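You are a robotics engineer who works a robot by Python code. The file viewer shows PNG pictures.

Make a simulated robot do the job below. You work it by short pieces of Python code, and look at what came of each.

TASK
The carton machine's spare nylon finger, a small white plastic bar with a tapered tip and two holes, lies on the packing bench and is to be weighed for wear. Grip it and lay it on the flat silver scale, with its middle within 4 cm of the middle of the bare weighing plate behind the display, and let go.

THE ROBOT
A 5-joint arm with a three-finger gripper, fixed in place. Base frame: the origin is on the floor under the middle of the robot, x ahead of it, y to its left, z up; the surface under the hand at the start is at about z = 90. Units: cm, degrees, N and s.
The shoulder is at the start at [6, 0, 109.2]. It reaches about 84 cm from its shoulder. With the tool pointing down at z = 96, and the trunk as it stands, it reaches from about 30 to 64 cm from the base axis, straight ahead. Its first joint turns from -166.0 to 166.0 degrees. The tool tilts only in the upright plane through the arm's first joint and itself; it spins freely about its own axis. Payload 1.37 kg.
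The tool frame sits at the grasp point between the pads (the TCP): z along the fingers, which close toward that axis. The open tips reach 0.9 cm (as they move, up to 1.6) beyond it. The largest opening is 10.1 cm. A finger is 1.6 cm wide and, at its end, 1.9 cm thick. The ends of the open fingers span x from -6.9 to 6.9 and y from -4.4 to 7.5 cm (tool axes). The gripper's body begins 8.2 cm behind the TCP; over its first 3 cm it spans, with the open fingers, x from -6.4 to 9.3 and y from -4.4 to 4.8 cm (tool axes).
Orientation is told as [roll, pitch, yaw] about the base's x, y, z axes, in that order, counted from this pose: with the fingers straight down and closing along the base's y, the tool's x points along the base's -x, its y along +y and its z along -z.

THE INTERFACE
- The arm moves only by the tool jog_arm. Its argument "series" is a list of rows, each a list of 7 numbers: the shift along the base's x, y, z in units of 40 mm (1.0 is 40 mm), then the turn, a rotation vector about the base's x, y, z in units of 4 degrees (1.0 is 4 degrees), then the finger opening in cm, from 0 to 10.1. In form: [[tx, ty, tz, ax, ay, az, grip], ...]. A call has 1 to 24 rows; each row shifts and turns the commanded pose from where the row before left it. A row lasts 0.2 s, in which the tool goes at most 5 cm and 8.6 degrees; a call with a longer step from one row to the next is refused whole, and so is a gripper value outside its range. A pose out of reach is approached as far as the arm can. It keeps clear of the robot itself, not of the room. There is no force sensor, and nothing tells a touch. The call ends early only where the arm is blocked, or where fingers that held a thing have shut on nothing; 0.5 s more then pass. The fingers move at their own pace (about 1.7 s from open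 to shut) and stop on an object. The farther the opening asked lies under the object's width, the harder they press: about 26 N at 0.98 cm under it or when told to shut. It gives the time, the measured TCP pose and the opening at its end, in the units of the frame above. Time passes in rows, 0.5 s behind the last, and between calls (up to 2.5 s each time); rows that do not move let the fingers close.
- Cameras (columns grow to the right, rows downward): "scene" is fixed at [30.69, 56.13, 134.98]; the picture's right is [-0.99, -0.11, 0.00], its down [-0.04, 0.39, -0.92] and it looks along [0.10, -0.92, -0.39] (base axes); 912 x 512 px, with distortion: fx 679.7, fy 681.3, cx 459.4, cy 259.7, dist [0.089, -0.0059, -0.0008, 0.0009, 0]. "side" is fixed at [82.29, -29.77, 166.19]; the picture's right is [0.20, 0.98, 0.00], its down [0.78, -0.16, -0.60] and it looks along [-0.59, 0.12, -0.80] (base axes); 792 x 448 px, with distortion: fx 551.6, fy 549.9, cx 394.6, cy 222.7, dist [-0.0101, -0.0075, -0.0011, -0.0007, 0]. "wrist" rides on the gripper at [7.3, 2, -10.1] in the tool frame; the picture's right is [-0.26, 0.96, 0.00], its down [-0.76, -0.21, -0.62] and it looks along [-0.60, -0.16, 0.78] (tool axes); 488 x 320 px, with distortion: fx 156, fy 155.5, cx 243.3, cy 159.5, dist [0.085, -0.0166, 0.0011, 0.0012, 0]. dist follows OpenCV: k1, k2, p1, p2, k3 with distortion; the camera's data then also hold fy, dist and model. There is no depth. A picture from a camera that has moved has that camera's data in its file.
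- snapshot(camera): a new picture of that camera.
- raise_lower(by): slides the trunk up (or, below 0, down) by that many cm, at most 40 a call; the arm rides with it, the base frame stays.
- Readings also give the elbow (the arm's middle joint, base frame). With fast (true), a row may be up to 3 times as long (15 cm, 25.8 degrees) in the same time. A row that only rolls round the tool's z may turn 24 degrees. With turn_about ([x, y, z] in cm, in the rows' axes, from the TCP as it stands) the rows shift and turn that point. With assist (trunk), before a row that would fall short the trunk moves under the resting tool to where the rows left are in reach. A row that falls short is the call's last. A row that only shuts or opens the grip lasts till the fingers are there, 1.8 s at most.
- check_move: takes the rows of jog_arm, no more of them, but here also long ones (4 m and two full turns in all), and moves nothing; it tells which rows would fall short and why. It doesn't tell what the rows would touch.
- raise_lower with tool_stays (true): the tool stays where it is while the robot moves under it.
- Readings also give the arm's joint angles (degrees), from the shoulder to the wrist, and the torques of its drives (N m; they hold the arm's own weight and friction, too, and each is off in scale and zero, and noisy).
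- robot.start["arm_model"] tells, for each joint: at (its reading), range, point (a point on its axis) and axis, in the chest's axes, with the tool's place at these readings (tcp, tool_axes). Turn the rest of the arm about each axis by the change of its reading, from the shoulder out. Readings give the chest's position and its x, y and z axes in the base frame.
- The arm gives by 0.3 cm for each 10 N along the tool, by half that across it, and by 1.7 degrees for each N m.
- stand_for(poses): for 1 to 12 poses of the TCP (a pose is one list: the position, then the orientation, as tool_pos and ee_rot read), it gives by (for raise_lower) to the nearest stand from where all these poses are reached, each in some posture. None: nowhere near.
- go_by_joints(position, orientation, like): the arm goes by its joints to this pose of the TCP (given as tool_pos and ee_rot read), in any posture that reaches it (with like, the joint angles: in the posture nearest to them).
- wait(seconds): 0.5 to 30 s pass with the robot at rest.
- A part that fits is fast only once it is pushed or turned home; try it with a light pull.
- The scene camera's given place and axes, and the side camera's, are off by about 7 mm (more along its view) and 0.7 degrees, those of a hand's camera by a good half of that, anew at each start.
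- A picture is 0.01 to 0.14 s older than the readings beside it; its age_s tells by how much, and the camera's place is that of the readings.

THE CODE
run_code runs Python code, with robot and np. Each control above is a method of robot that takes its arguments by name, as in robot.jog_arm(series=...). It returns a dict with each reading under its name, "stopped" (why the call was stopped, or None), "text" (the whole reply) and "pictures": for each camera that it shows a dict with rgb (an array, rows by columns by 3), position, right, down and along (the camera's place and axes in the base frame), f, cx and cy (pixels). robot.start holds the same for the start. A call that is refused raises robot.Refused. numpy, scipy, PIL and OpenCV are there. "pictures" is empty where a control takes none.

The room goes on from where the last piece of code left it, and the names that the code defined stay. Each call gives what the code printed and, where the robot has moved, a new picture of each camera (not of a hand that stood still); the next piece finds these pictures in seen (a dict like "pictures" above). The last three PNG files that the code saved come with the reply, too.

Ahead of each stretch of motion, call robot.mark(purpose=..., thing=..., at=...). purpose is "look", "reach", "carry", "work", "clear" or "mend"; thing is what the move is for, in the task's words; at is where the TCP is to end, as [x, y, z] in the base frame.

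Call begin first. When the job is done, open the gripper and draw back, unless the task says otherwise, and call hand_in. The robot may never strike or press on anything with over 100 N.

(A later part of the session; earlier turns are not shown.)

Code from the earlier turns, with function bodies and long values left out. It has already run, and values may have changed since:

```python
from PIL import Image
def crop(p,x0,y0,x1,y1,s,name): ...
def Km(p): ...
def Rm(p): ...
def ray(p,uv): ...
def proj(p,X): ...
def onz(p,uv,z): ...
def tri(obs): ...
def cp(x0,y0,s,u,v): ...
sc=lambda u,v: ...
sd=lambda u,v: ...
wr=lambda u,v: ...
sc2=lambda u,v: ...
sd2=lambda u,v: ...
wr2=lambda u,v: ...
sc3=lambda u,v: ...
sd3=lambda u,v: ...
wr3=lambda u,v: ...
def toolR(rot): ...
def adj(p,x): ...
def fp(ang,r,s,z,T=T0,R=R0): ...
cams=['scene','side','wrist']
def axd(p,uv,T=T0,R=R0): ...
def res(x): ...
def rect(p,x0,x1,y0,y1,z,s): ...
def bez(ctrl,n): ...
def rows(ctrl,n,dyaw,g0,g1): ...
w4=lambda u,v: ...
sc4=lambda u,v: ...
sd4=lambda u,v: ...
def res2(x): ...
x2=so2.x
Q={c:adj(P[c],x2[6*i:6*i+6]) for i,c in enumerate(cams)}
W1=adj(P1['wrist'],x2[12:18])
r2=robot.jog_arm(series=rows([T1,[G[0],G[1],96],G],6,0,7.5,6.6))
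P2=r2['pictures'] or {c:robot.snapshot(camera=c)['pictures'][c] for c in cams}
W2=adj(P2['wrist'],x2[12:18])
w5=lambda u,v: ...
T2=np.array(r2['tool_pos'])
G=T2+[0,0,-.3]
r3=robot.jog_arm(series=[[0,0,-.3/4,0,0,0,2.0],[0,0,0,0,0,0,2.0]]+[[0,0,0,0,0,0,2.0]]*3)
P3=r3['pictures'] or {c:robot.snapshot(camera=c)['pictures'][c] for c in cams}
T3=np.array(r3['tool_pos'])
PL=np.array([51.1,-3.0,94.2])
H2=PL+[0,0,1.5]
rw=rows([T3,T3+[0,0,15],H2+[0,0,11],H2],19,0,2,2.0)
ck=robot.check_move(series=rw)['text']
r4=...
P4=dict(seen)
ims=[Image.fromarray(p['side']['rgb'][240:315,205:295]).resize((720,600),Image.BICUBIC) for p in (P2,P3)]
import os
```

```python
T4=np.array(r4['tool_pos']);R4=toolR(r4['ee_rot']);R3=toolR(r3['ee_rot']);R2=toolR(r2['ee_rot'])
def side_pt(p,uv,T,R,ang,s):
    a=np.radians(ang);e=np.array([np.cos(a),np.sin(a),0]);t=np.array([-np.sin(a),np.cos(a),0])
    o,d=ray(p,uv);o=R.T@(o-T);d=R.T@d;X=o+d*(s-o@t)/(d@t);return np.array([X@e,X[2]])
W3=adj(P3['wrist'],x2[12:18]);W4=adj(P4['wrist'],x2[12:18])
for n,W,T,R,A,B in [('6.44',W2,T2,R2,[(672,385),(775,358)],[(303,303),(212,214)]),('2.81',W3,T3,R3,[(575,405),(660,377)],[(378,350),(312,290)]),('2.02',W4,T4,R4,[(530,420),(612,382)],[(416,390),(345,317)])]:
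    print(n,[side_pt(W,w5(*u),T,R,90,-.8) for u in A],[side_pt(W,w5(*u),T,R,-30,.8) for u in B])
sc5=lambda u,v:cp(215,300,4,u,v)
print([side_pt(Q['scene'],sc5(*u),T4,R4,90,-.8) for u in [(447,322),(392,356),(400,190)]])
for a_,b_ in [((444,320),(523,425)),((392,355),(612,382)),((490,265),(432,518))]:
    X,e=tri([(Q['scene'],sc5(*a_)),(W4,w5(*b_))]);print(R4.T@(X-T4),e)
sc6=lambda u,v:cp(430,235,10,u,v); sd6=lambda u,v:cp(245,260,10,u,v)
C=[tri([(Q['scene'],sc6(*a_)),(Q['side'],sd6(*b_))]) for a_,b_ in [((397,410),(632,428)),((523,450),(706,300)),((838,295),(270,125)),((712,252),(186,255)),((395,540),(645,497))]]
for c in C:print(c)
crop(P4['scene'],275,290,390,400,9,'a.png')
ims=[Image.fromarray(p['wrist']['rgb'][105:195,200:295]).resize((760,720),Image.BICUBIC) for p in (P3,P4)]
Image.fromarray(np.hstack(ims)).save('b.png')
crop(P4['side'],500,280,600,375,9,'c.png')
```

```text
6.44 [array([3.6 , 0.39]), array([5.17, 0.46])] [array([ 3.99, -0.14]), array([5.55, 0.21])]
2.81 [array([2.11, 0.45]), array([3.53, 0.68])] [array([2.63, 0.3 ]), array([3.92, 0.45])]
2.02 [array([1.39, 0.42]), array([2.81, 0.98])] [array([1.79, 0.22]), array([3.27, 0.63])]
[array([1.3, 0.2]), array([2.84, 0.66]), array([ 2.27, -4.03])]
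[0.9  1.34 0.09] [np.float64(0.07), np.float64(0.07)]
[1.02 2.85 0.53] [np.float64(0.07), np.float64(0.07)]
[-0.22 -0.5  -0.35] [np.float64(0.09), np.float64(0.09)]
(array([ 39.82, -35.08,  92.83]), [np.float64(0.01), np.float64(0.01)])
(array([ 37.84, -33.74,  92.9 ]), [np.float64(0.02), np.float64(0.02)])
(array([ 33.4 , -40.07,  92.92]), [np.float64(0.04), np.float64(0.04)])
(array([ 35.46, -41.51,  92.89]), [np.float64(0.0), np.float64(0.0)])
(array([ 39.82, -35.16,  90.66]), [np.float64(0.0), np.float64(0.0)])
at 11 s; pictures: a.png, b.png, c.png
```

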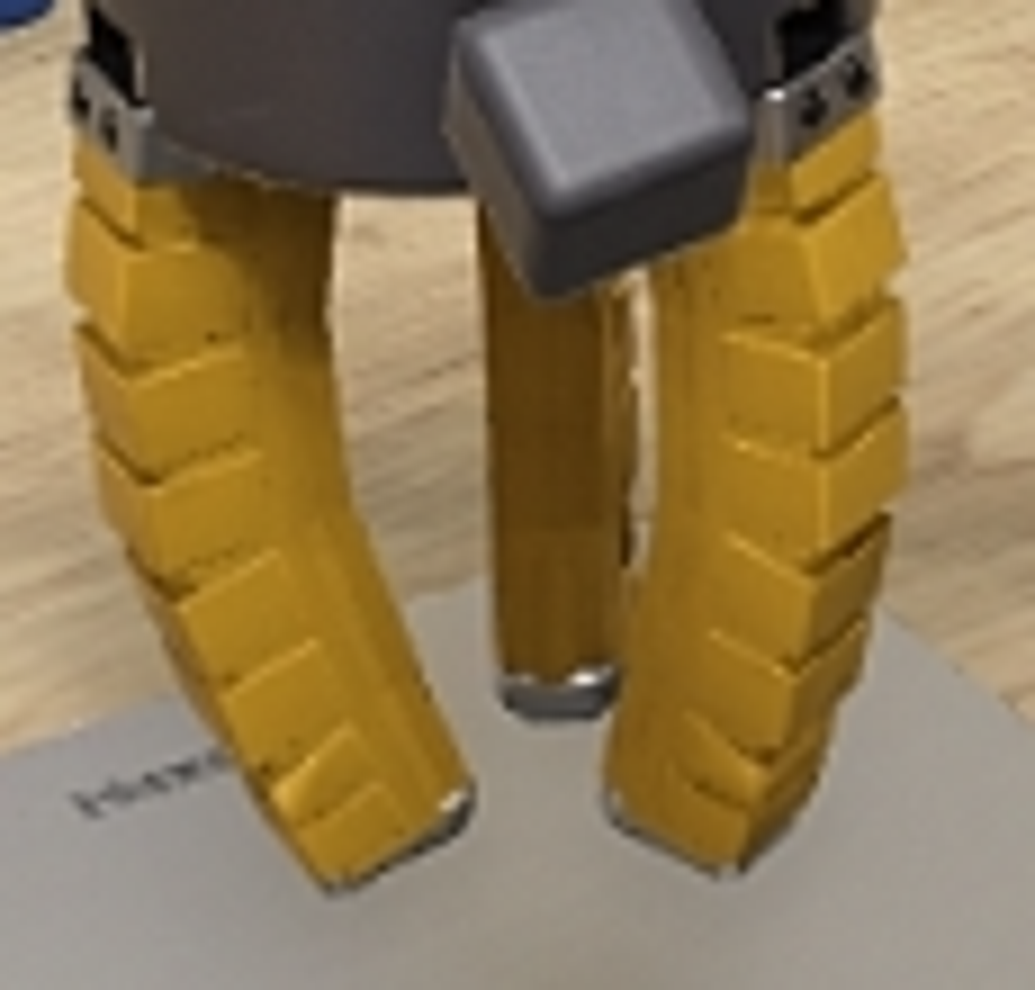

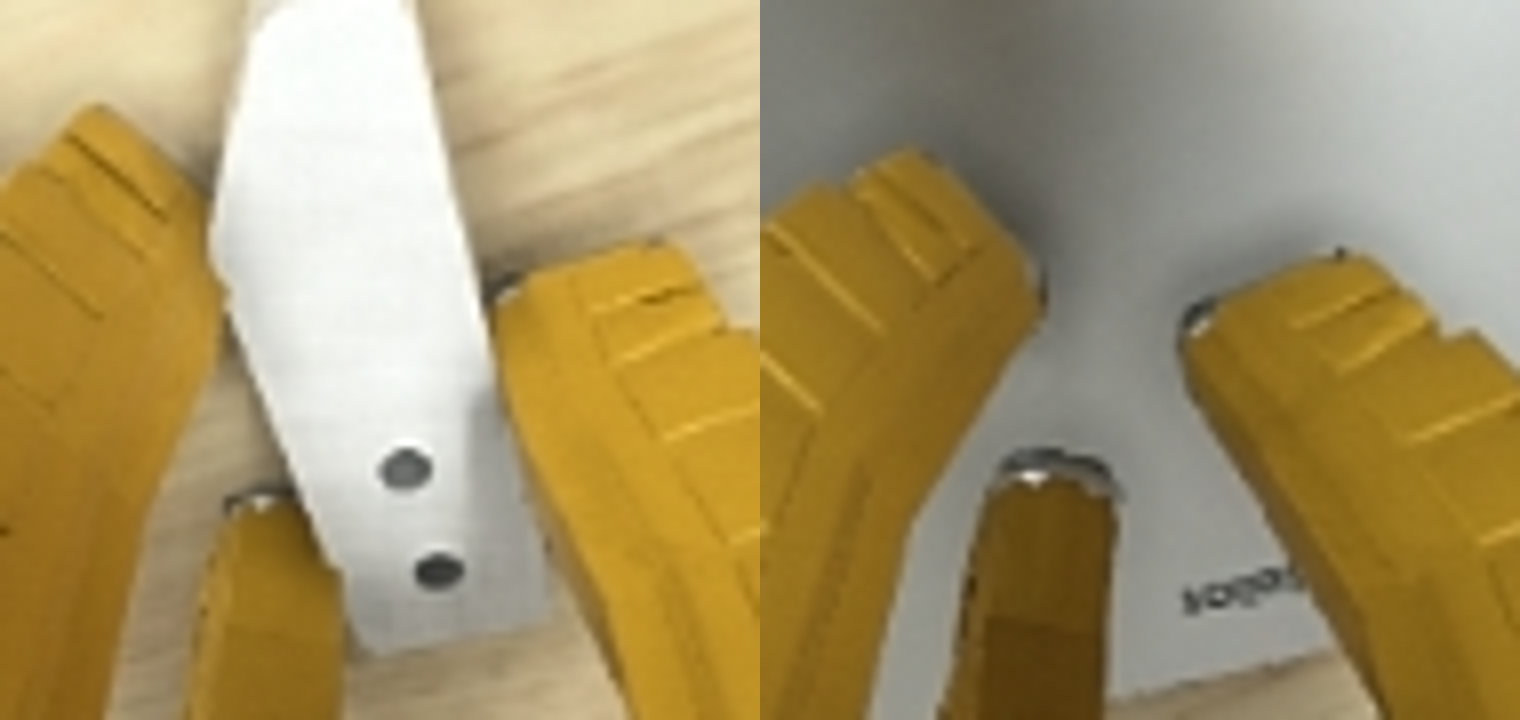

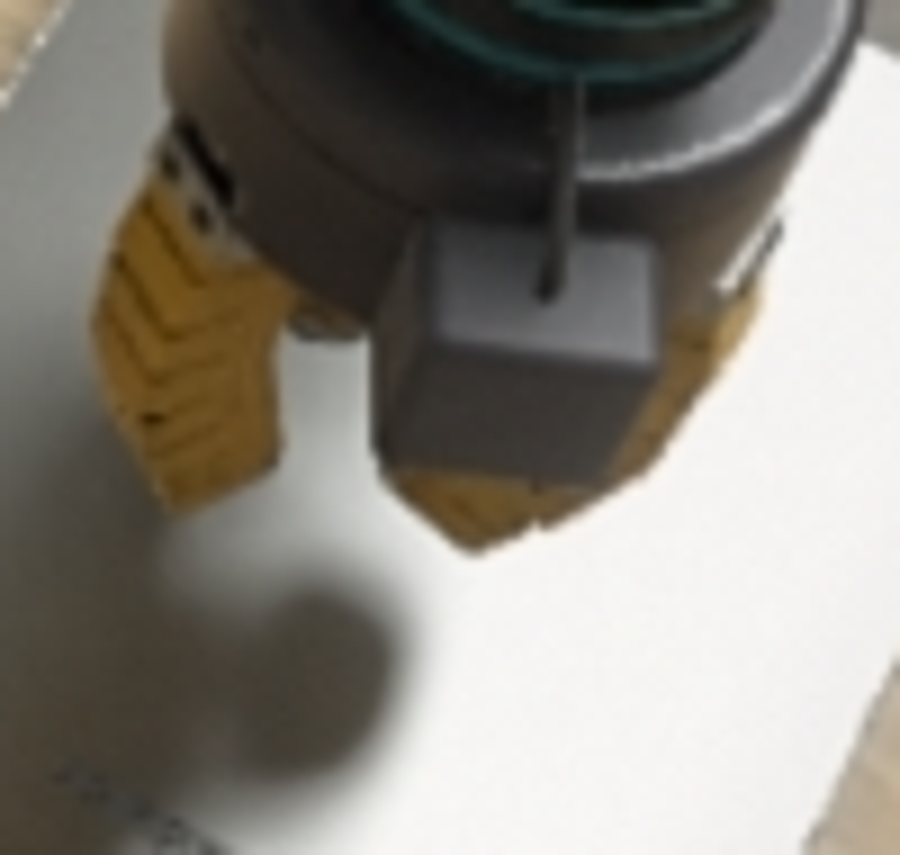

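```python
print(sorted(os.listdir('pics')))
ims=[Image.fromarray(p['wrist']['rgb'][70:300,80:400]).resize((640,460),Image.BICUBIC) for p in (P2,P3,P4)]
Image.fromarray(np.hstack(ims)).save('a.png')
bl=(P3['wrist']['rgb'].astype(float)*.5+P4['wrist']['rgb']*.5).astype(np.uint8)
Image.fromarray(bl[70:320,80:400]).resize((1280,1000),Image.BICUBIC).save('b.png')
B=np.array([c[0] for c in C[:4]]);e0=(B[0]+B[1])/2;e1=(B[2]+B[3])/2
print(e0,e1,np.linalg.norm(e1-e0),np.degrees(np.arctan2(*(e1-e0)[[1,0]])))
cups=[tri([(Q['scene'],a),(Q['side'],b)])[0] for a,b in [((455,242),(243,329)),((447,260),(294,324)),((399,259),(302,369))]]
print(cups,onz(Q['side'],sd6(540,735),90.5),onz(Q['side'],sd6(655,735),90.5))
```

```text
['000_scene.json', '000_scene.png', '000_side.json', '000_side.png', '000_wrist.json', '000_wrist.png', '001_scene.json', '001_scene.png', '001_side.json', '001_side.png', '001_wrist.json', '001_wrist.png', '003_scene.json', '003_scene.png', '003_side.json', '003_side.png', '003_wrist.json', '003_wrist.png', '005_scene.json', '005_scene.png', '005_side.json', '005_side.png', '005_wrist.json', '005_wrist.png', '007_scene.json', '007_scene.png', '008_side.json', '008_side.png', '009_wrist.json', '009_wrist.png', '010_scene.json', '010_scene.png', '010_side.json', '010_side.png', '010_wrist.json', '010_wrist.png', '012_scene.json', '012_scene.png', '013_side.json', '013_side.png', '014_wrist.json', '014_wrist.png', '015_scene.json', '015_scene.png', '015_side.json', '015_side.png', '015_wrist.json', '015_wrist.png', '018_scene.json', '018_scene.png', '019_side.json', '019_side.png', '020_wrist.json', '020_wrist.png', '021_scene.json', '021_scene.png', '021_side.json', '021_side.png', '021_wrist.json', '021_wrist.png']
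[ 38.83 -34.41  92.87] [ 34.43 -40.79  92.91] 7.752038527490383 -124.55880918443079
[array([ 43.09, -44.55,  94.26]), array([ 43.56, -37.35,  94.09]), array([ 50.77, -36.83,  94.16])] [ 43.43 -37.14  90.5 ] [ 43.77 -35.44  90.5 ]
at 11 s; pictures: a.png, b.png
```

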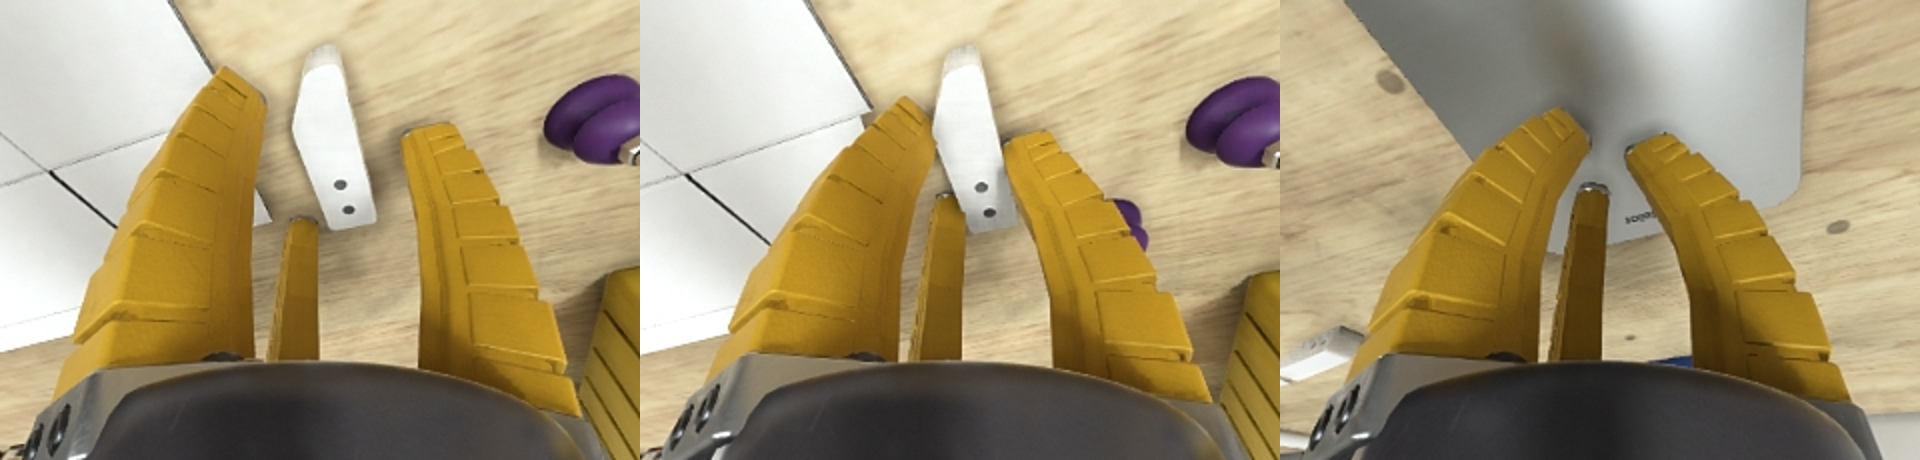

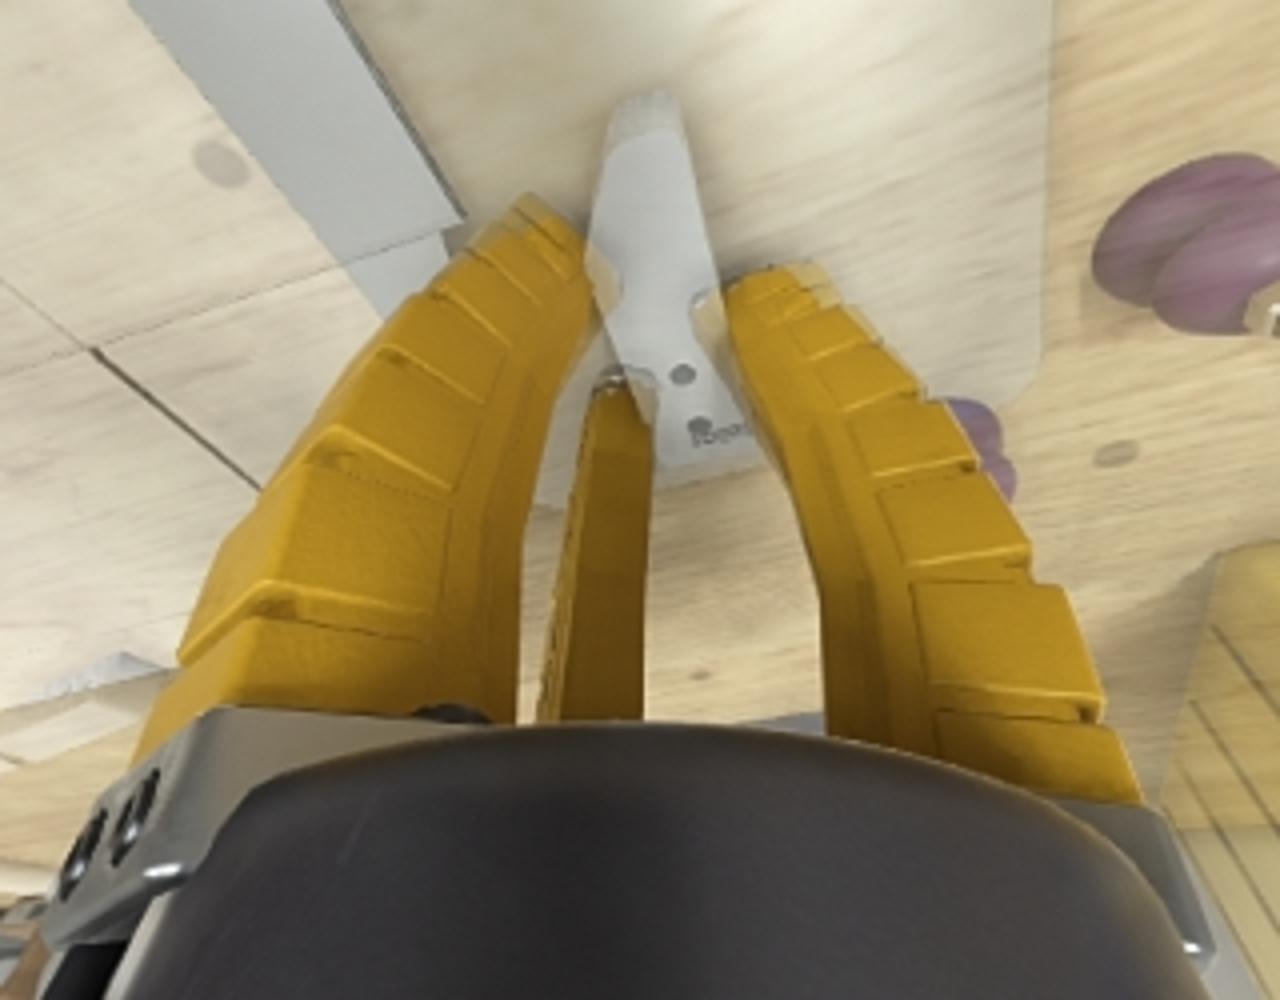

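```python
A_=np.array(Image.open('pics/014_wrist.png').convert('RGB'));B_=np.array(Image.open('pics/015_wrist.png').convert('RGB'))
print(np.abs(A_.astype(int)-B_).mean(),np.abs(A_.astype(int)-P3['wrist']['rgb']).mean())
dd=np.clip(128+4*(A_.astype(int)-B_),0,255).astype(np.uint8)
Image.fromarray(np.hstack([Image.fromarray(p[85:205,190:310]).resize((600,600),Image.BICUBIC) for p in (A_,B_,dd)])).save('a.png')
bx=(e1-e0);bx[2]=0;bx/=np.linalg.norm(bx);M=e0+3.55*bx
cup=np.array([43.5,-37.25,0])
for yaw in (-34.6,-214.6):
    R=toolR([0,0,yaw]);Gn=M-.75*R[:,1];print(yaw,Gn,'cup in tool',(R.T@(cup-Gn))[:2],(R.T@(cups[0]-Gn))[:2],'carton flap',(R.T@(np.array([29.2,-43.2,0])-Gn))[:2])
```

```text
7.9891521516393444 0.0
-34.6 [ 36.39 -37.95  92.87] cup in tool [-5.46  4.61] [-9.27 -1.63] carton flap [ 2.94 -8.4 ]
-214.6 [ 37.24 -36.71  92.87] cup in tool [ 5.46 -3.11] [9.27 3.13] carton flap [-2.94  9.9 ]
at 11 s; pictures: a.png
```

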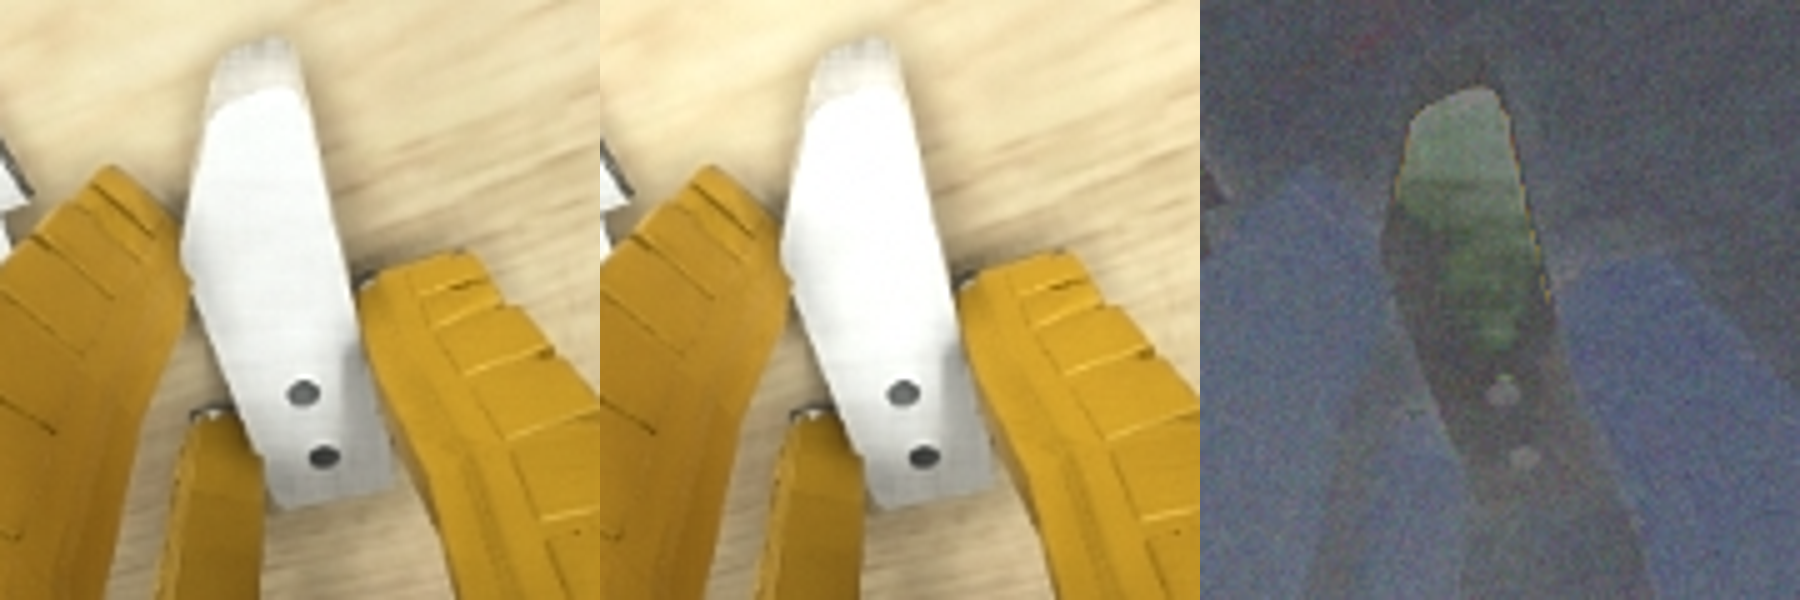

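```python
yaw=-124.6;R=toolR([0,0,yaw]);Gn=M-.7*R[:,1];Gn[2]=91.65
print(Gn,R.T@bx,(R.T@(cup-Gn))[:2])
Hn=Gn+[0,0,5]
rw=rows([T4,T4+[-1,-3,8],Hn+[0,0,9],Hn],16,yaw+49.6,2,6.8)
ck=robot.check_move(series=rw)['text'];print(ck)
if 'every row is in reach' in ck:
    robot.mark(purpose='mend',thing='nylon finger',at=[float(v) for v in Gn])
    r5=robot.jog_arm(series=rw);print(r5['text'])
    P5={c:robot.snapshot(camera=c)['pictures'][c] for c in cams}
    crop(P5['wrist'],200,70,290,170,10,'c.png')
```

```text
[ 36.24 -36.93  91.65] [-1.  0.  0.] [3.86 6.16]
every row is in reach
t: 14.8
tool_pos: [36.27, -37.25, 96.63]
ee_rot: [0.0, 0.2, -124.8]
finger_gap: 6.75
joint angles: [50.8, 40.4, 0.0, 85.1, 0.0, 54.7, 73.9]
joint torques: [-0.02, -14.23, -0.67, -4.27, 0.0, -0.07, -0.02]
elbow: [21.61, -19.08, 132.73]
joints allow a turn about the tool's z of: [90.0, -240.0]
trunk travel left (down, up): [-49.1, 9.9]
chest position: [-0.08, -0.16, 109.27]
chest axes: [[1.0, 0.0, 0.0002], [0.0, 1.0, 0.0004], [-0.0002, -0.0004, 1.0]]
at 15 s; pictures: scene, wrist, side, c.png
```

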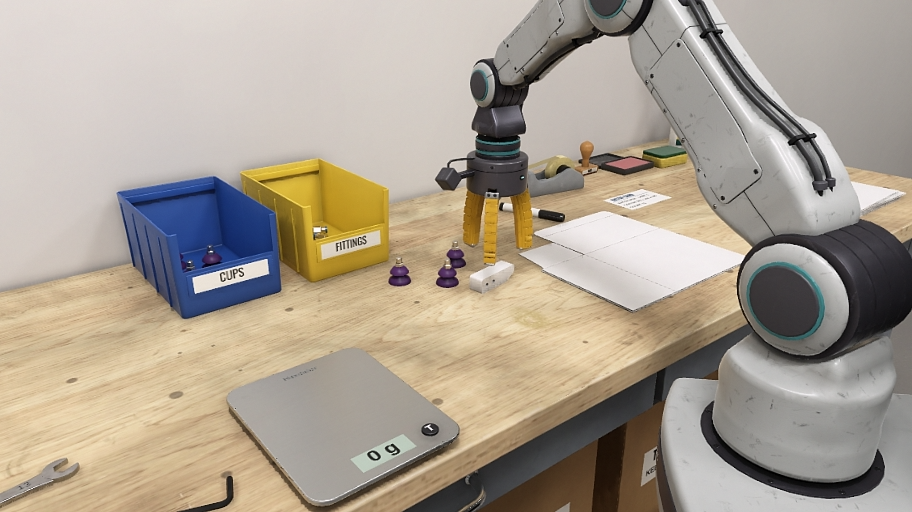

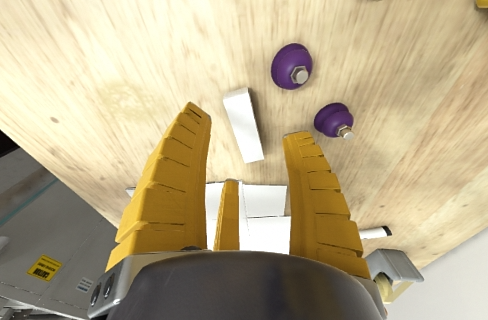

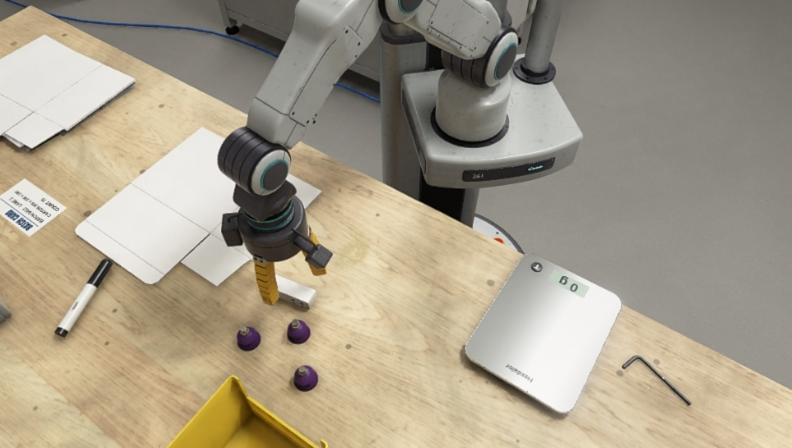

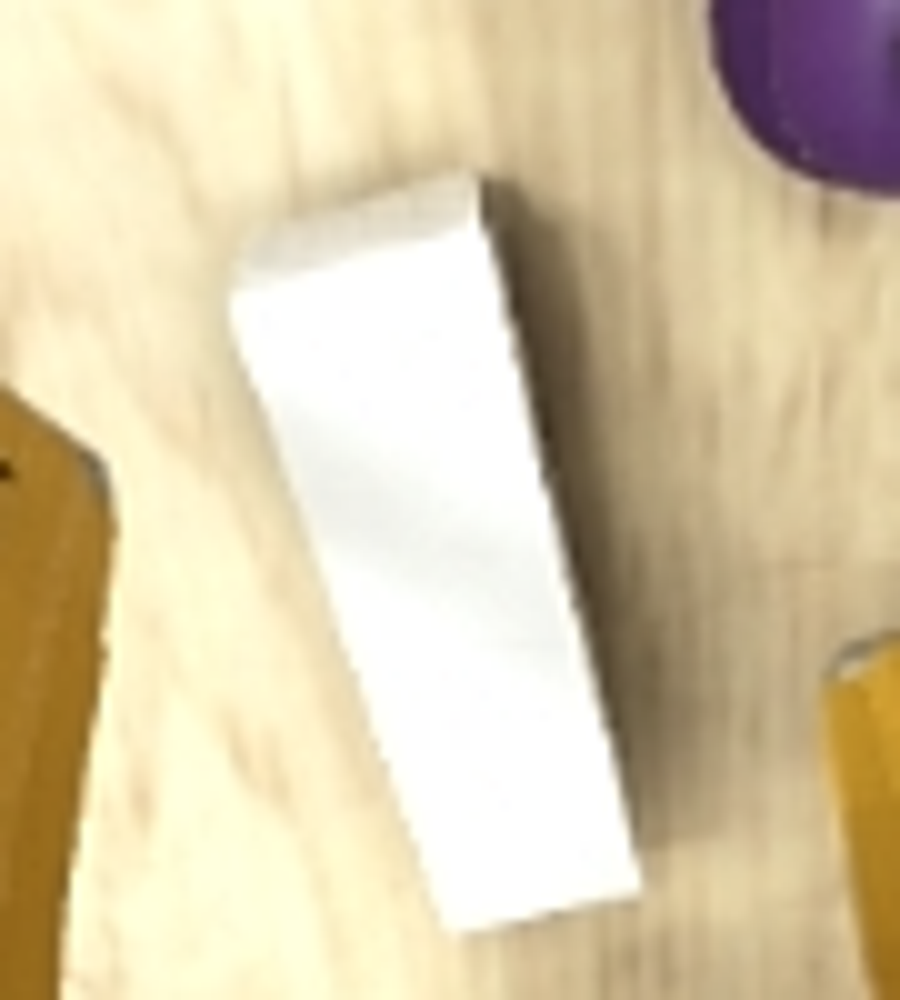

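```python
T5=np.array(r5['tool_pos']);R5=toolR(r5['ee_rot']);W5=adj(P5['wrist'],x2[12:18])
U=[(484,221),(226,298),(449,936),(643,892)]
for z in (92.9,92.6):
    print(z,[R5.T@(onz(W5,w4(*u),z)-T5) for u in U])
for u,a_,b_ in zip(U,[(397,410),(523,450),(838,295),(712,252)],[(632,428),(706,300),(270,125),(186,255)]):
    print(tri([(W5,w4(*u)),(Q['scene'],sc6(*a_)),(Q['side'],sd6(*b_))]))
```

```text
92.9 [array([4.06, 1.7 , 3.74]), array([ 4.04, -0.66,  3.74]), array([-3.62, -0.69,  3.72]), array([-3.56,  1.66,  3.72])]
92.6 [array([3.98, 1.69, 4.04]), array([ 3.96, -0.73,  4.04]), array([-3.86, -0.75,  4.02]), array([-3.81,  1.65,  4.02])]
(array([ 39.88, -34.99,  92.86]), [np.float64(0.14), np.float64(0.08), np.float64(0.09)])
(array([ 37.91, -33.65,  92.92]), [np.float64(0.16), np.float64(0.1), np.float64(0.09)])
(array([ 33.45, -40.  ,  92.86]), [np.float64(0.19), np.float64(0.05), np.float64(0.14)])
(array([ 35.48, -41.39,  92.84]), [np.float64(0.21), np.float64(0.1), np.float64(0.13)])
at 15 s; pictures: none, as the robot has not moved
```

```python
Gn=T5+R5@np.array([.38,-.2,0]);Gn[2]=91.6
robot.mark(purpose='mend',thing='nylon finger',at=[float(v) for v in Gn])
r6=robot.jog_arm(series=rows([T5,[Gn[0],Gn[1],94.5],Gn],6,0,6.8,6.8));print(Gn,r6['text'])
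P6={c:robot.snapshot(camera=c)['pictures'][c] for c in cams}
crop(P6['wrist'],150,60,350,260,5,'c.png')
crop(P6['scene'],440,200,550,310,8,'a.png')
crop(P6['side'],230,240,340,350,8,'b.png')
```

```text
[ 36.32 -36.82  91.6 ] t: 16.9
tool_pos: [36.3, -36.69, 91.63]
ee_rot: [0.0, 0.2, -124.7]
finger_gap: 6.75
joint angles: [50.3, 44.5, 0.0, 89.3, 0.0, 46.4, 74.4]
joint torques: [0.53, -15.18, -0.75, -3.64, -0.02, -0.14, 0.13]
elbow: [22.73, -20.05, 130.94]
joints allow a turn about the tool's z of: [90.0, -240.0]
trunk travel left (down, up): [-49.1, 9.9]
chest position: [-0.08, -0.16, 109.27]
chest axes: [[1.0, 0.0, 0.0002], [0.0, 1.0, 0.0003], [-0.0002, -0.0003, 1.0]]
at 17 s; pictures: scene, wrist, side, c.png, a.png, b.png
```

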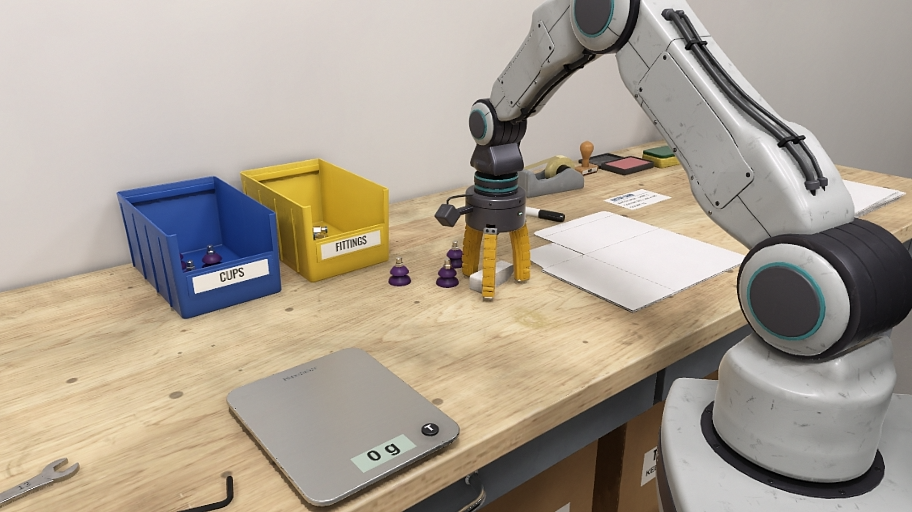

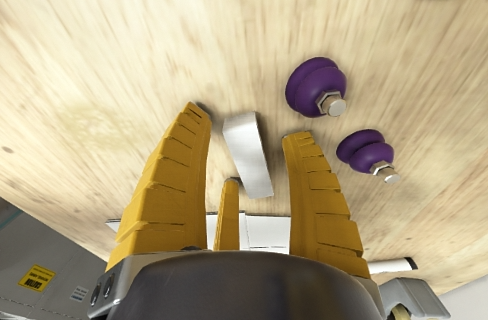

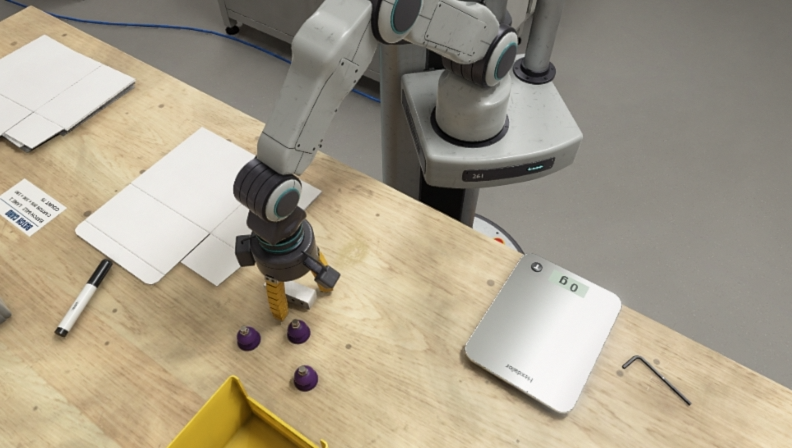

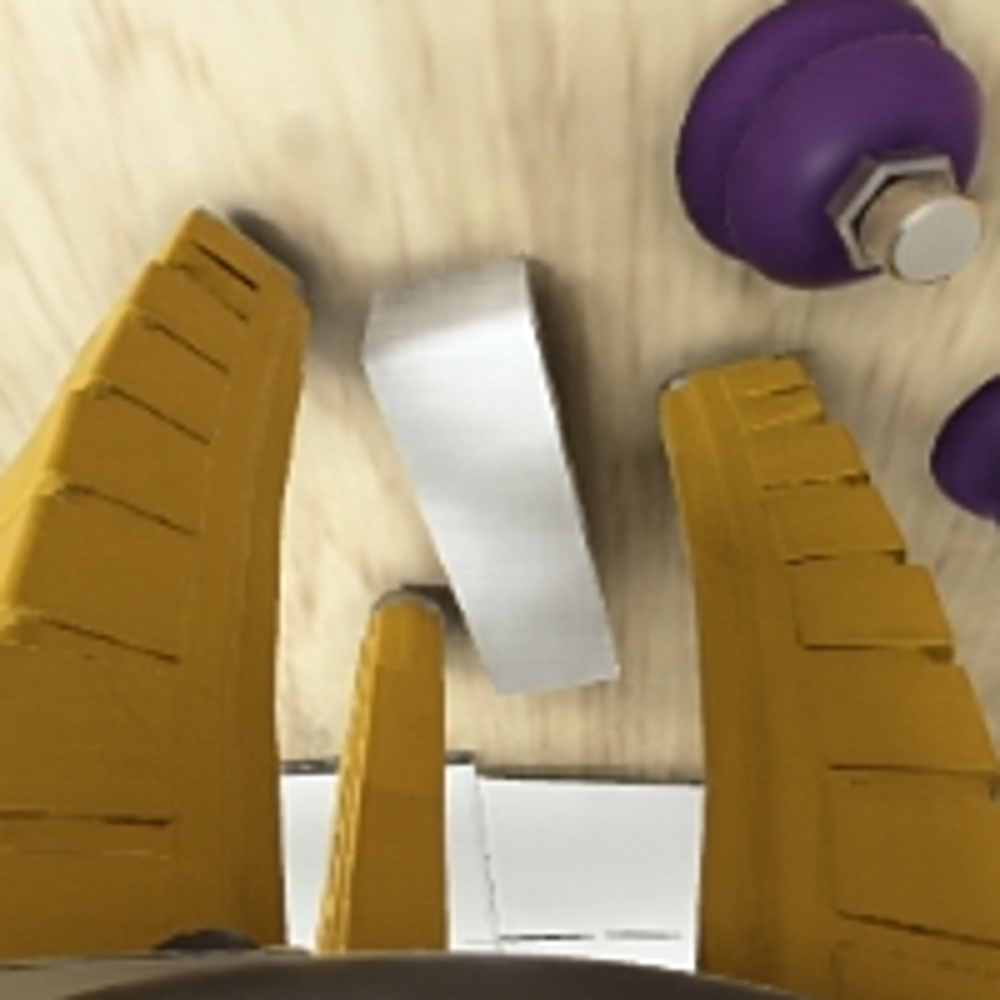

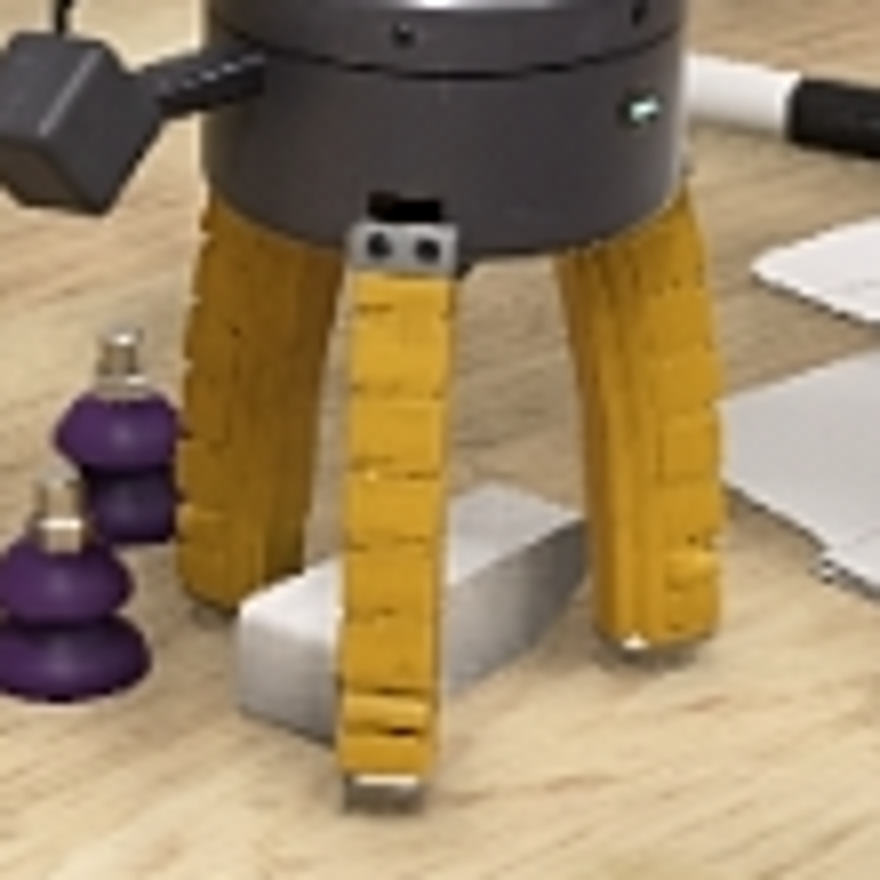

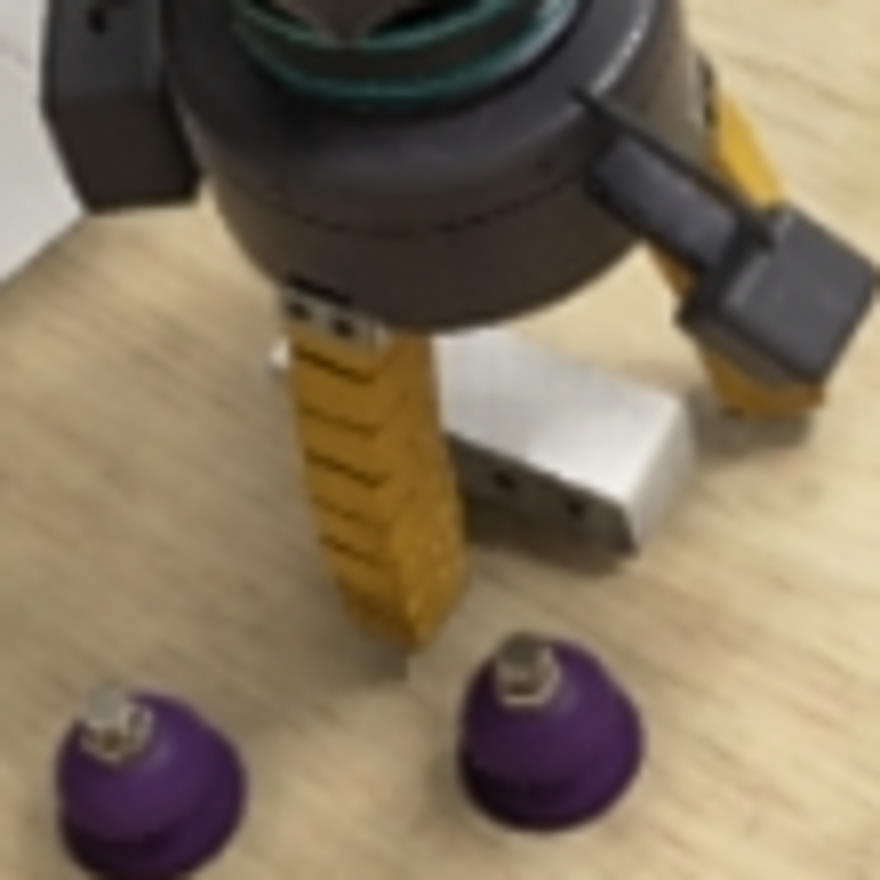

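```python
robot.mark(purpose='mend',thing='nylon finger',at=[float(v) for v in Gn])
r7=robot.jog_arm(series=[[0,0,0,0,0,0,1.5]]*2);print(r7['text'])
P7={c:robot.snapshot(camera=c)['pictures'][c] for c in cams}
crop(P7['wrist'],150,60,350,260,5,'c.png')
crop(P7['scene'],440,200,550,310,8,'a.png')
crop(P7['side'],230,240,340,350,8,'b.png')
```

```text
t: 18.5
tool_pos: [36.35, -36.68, 91.88]
ee_rot: [0.1, 0.0, -124.6]
finger_gap: 2.76
joint angles: [50.3, 44.2, 0.0, 89.3, 0.0, 46.3, 74.4]
joint torques: [0.59, -13.68, -0.68, -2.99, 0.0, 0.18, 0.04]
elbow: [22.48, -20.01, 130.96]
joints allow a turn about the tool's z of: [90.0, -240.0]
trunk travel left (down, up): [-49.1, 9.9]
chest position: [-0.09, -0.15, 109.27]
chest axes: [[1.0, 0.0, 0.0003], [0.0, 1.0, 0.0003], [-0.0003, -0.0003, 1.0]]
at 19 s; pictures: scene, wrist, side, c.png, a.png, b.png
```

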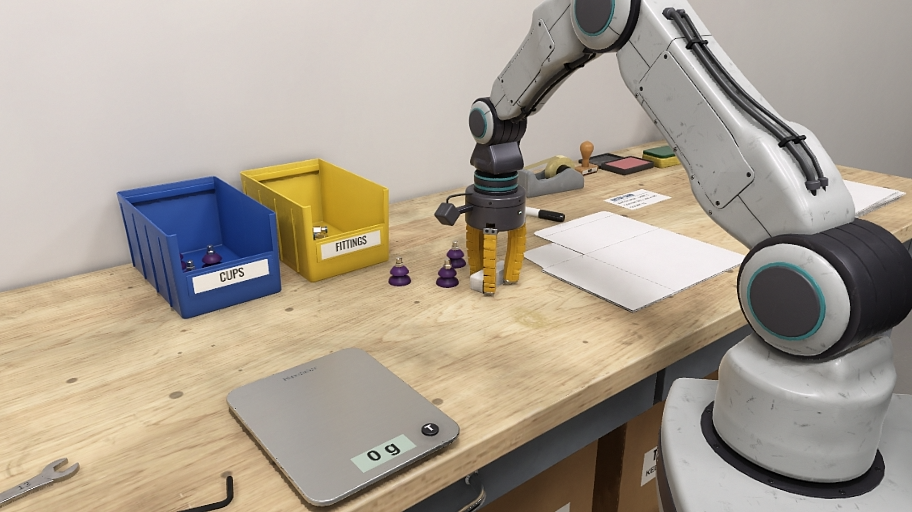

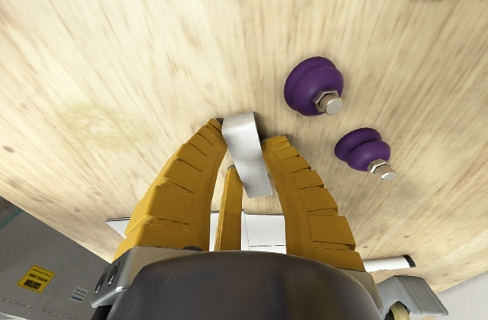

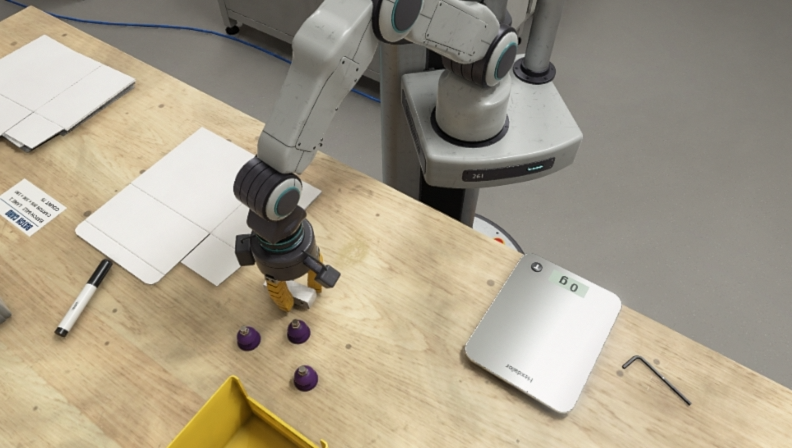

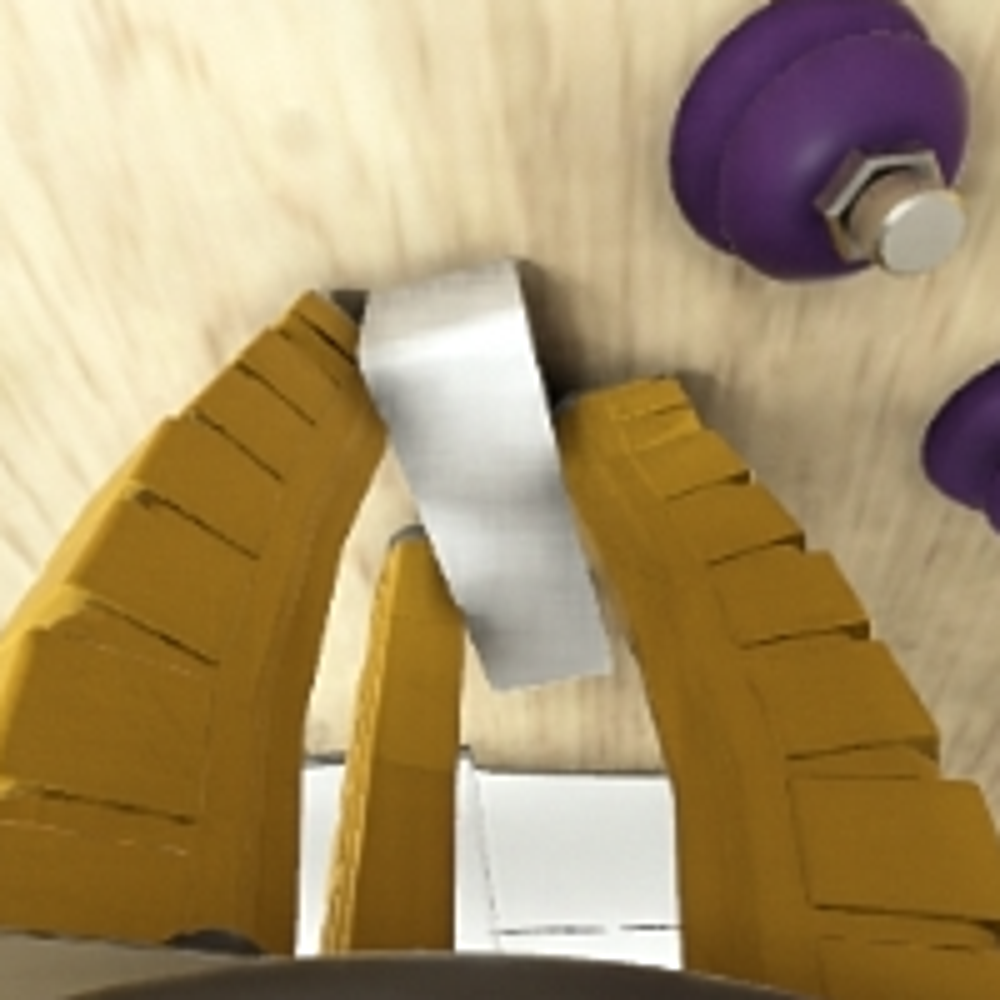

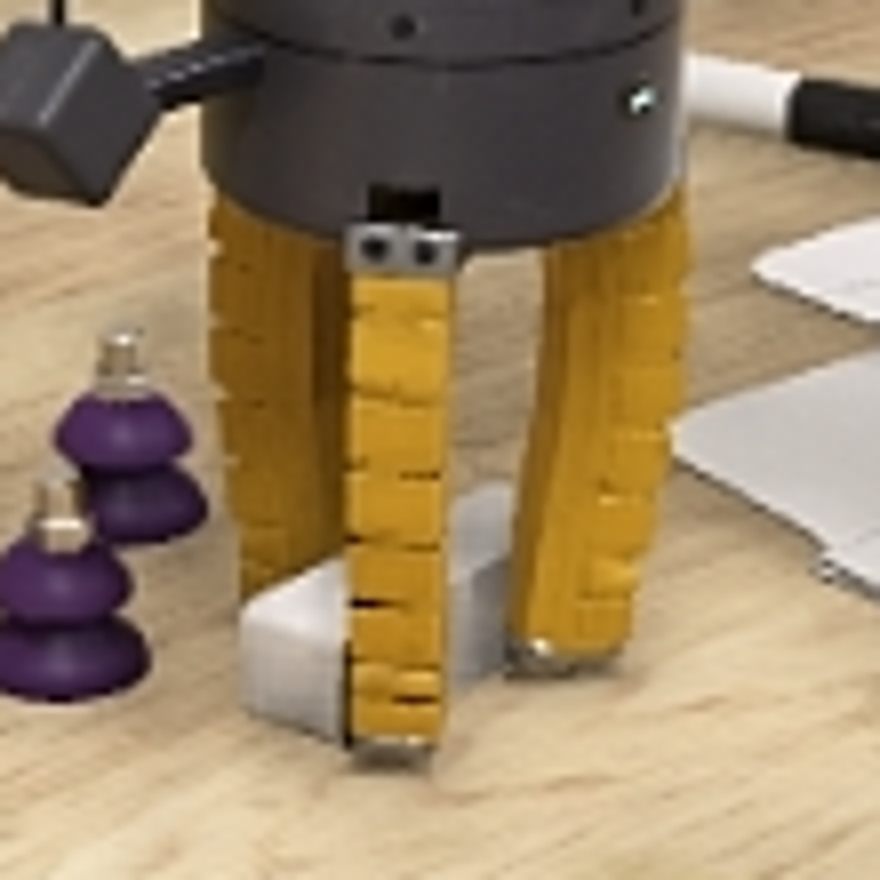

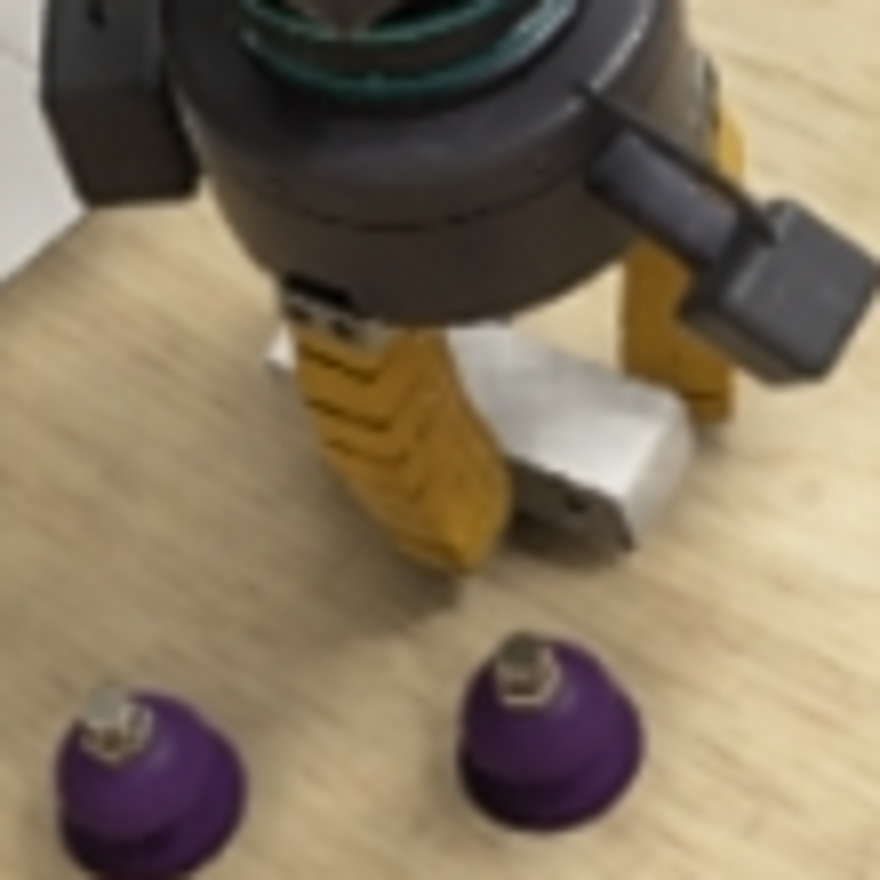

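```python
T7=np.array(r7['tool_pos'])
PL=np.array([51.4,-2.4,93.7])-R5@np.array([-.3,.7,0]);PL[2]=93.7
robot.mark(purpose='carry',thing='nylon finger',at=[float(v) for v in PL])
r8=robot.jog_arm(series=rows([T7,T7+[0,0,2],T7+[0,.4,3.3]],5,0,1.5,1.5));print(r8['text'])
P8={c:robot.snapshot(camera=c)['pictures'][c] for c in cams}
crop(P8['wrist'],150,60,350,260,5,'c.png')
crop(P8['scene'],440,200,550,310,8,'a.png')
crop(P8['side'],230,240,340,350,8,'b.png')
```

```text
t: 20.0
tool_pos: [36.19, -36.27, 95.0]
ee_rot: [-0.1, 0.2, -124.7]
finger_gap: 2.72
joint angles: [50.1, 40.7, 0.0, 88.7, 0.0, 50.8, 74.6]
joint torques: [0.89, -14.99, -0.27, -4.4, 0.06, 0.04, -0.04]
elbow: [21.91, -18.7, 132.4]
joints allow a turn about the tool's z of: [90.0, -240.0]
trunk travel left (down, up): [-49.1, 9.9]
chest position: [-0.08, -0.16, 109.27]
chest axes: [[1.0, 0.0, 0.0002], [0.0, 1.0, 0.0004], [-0.0002, -0.0004, 1.0]]
at 20 s; pictures: scene, wrist, side, c.png, a.png, b.png
```

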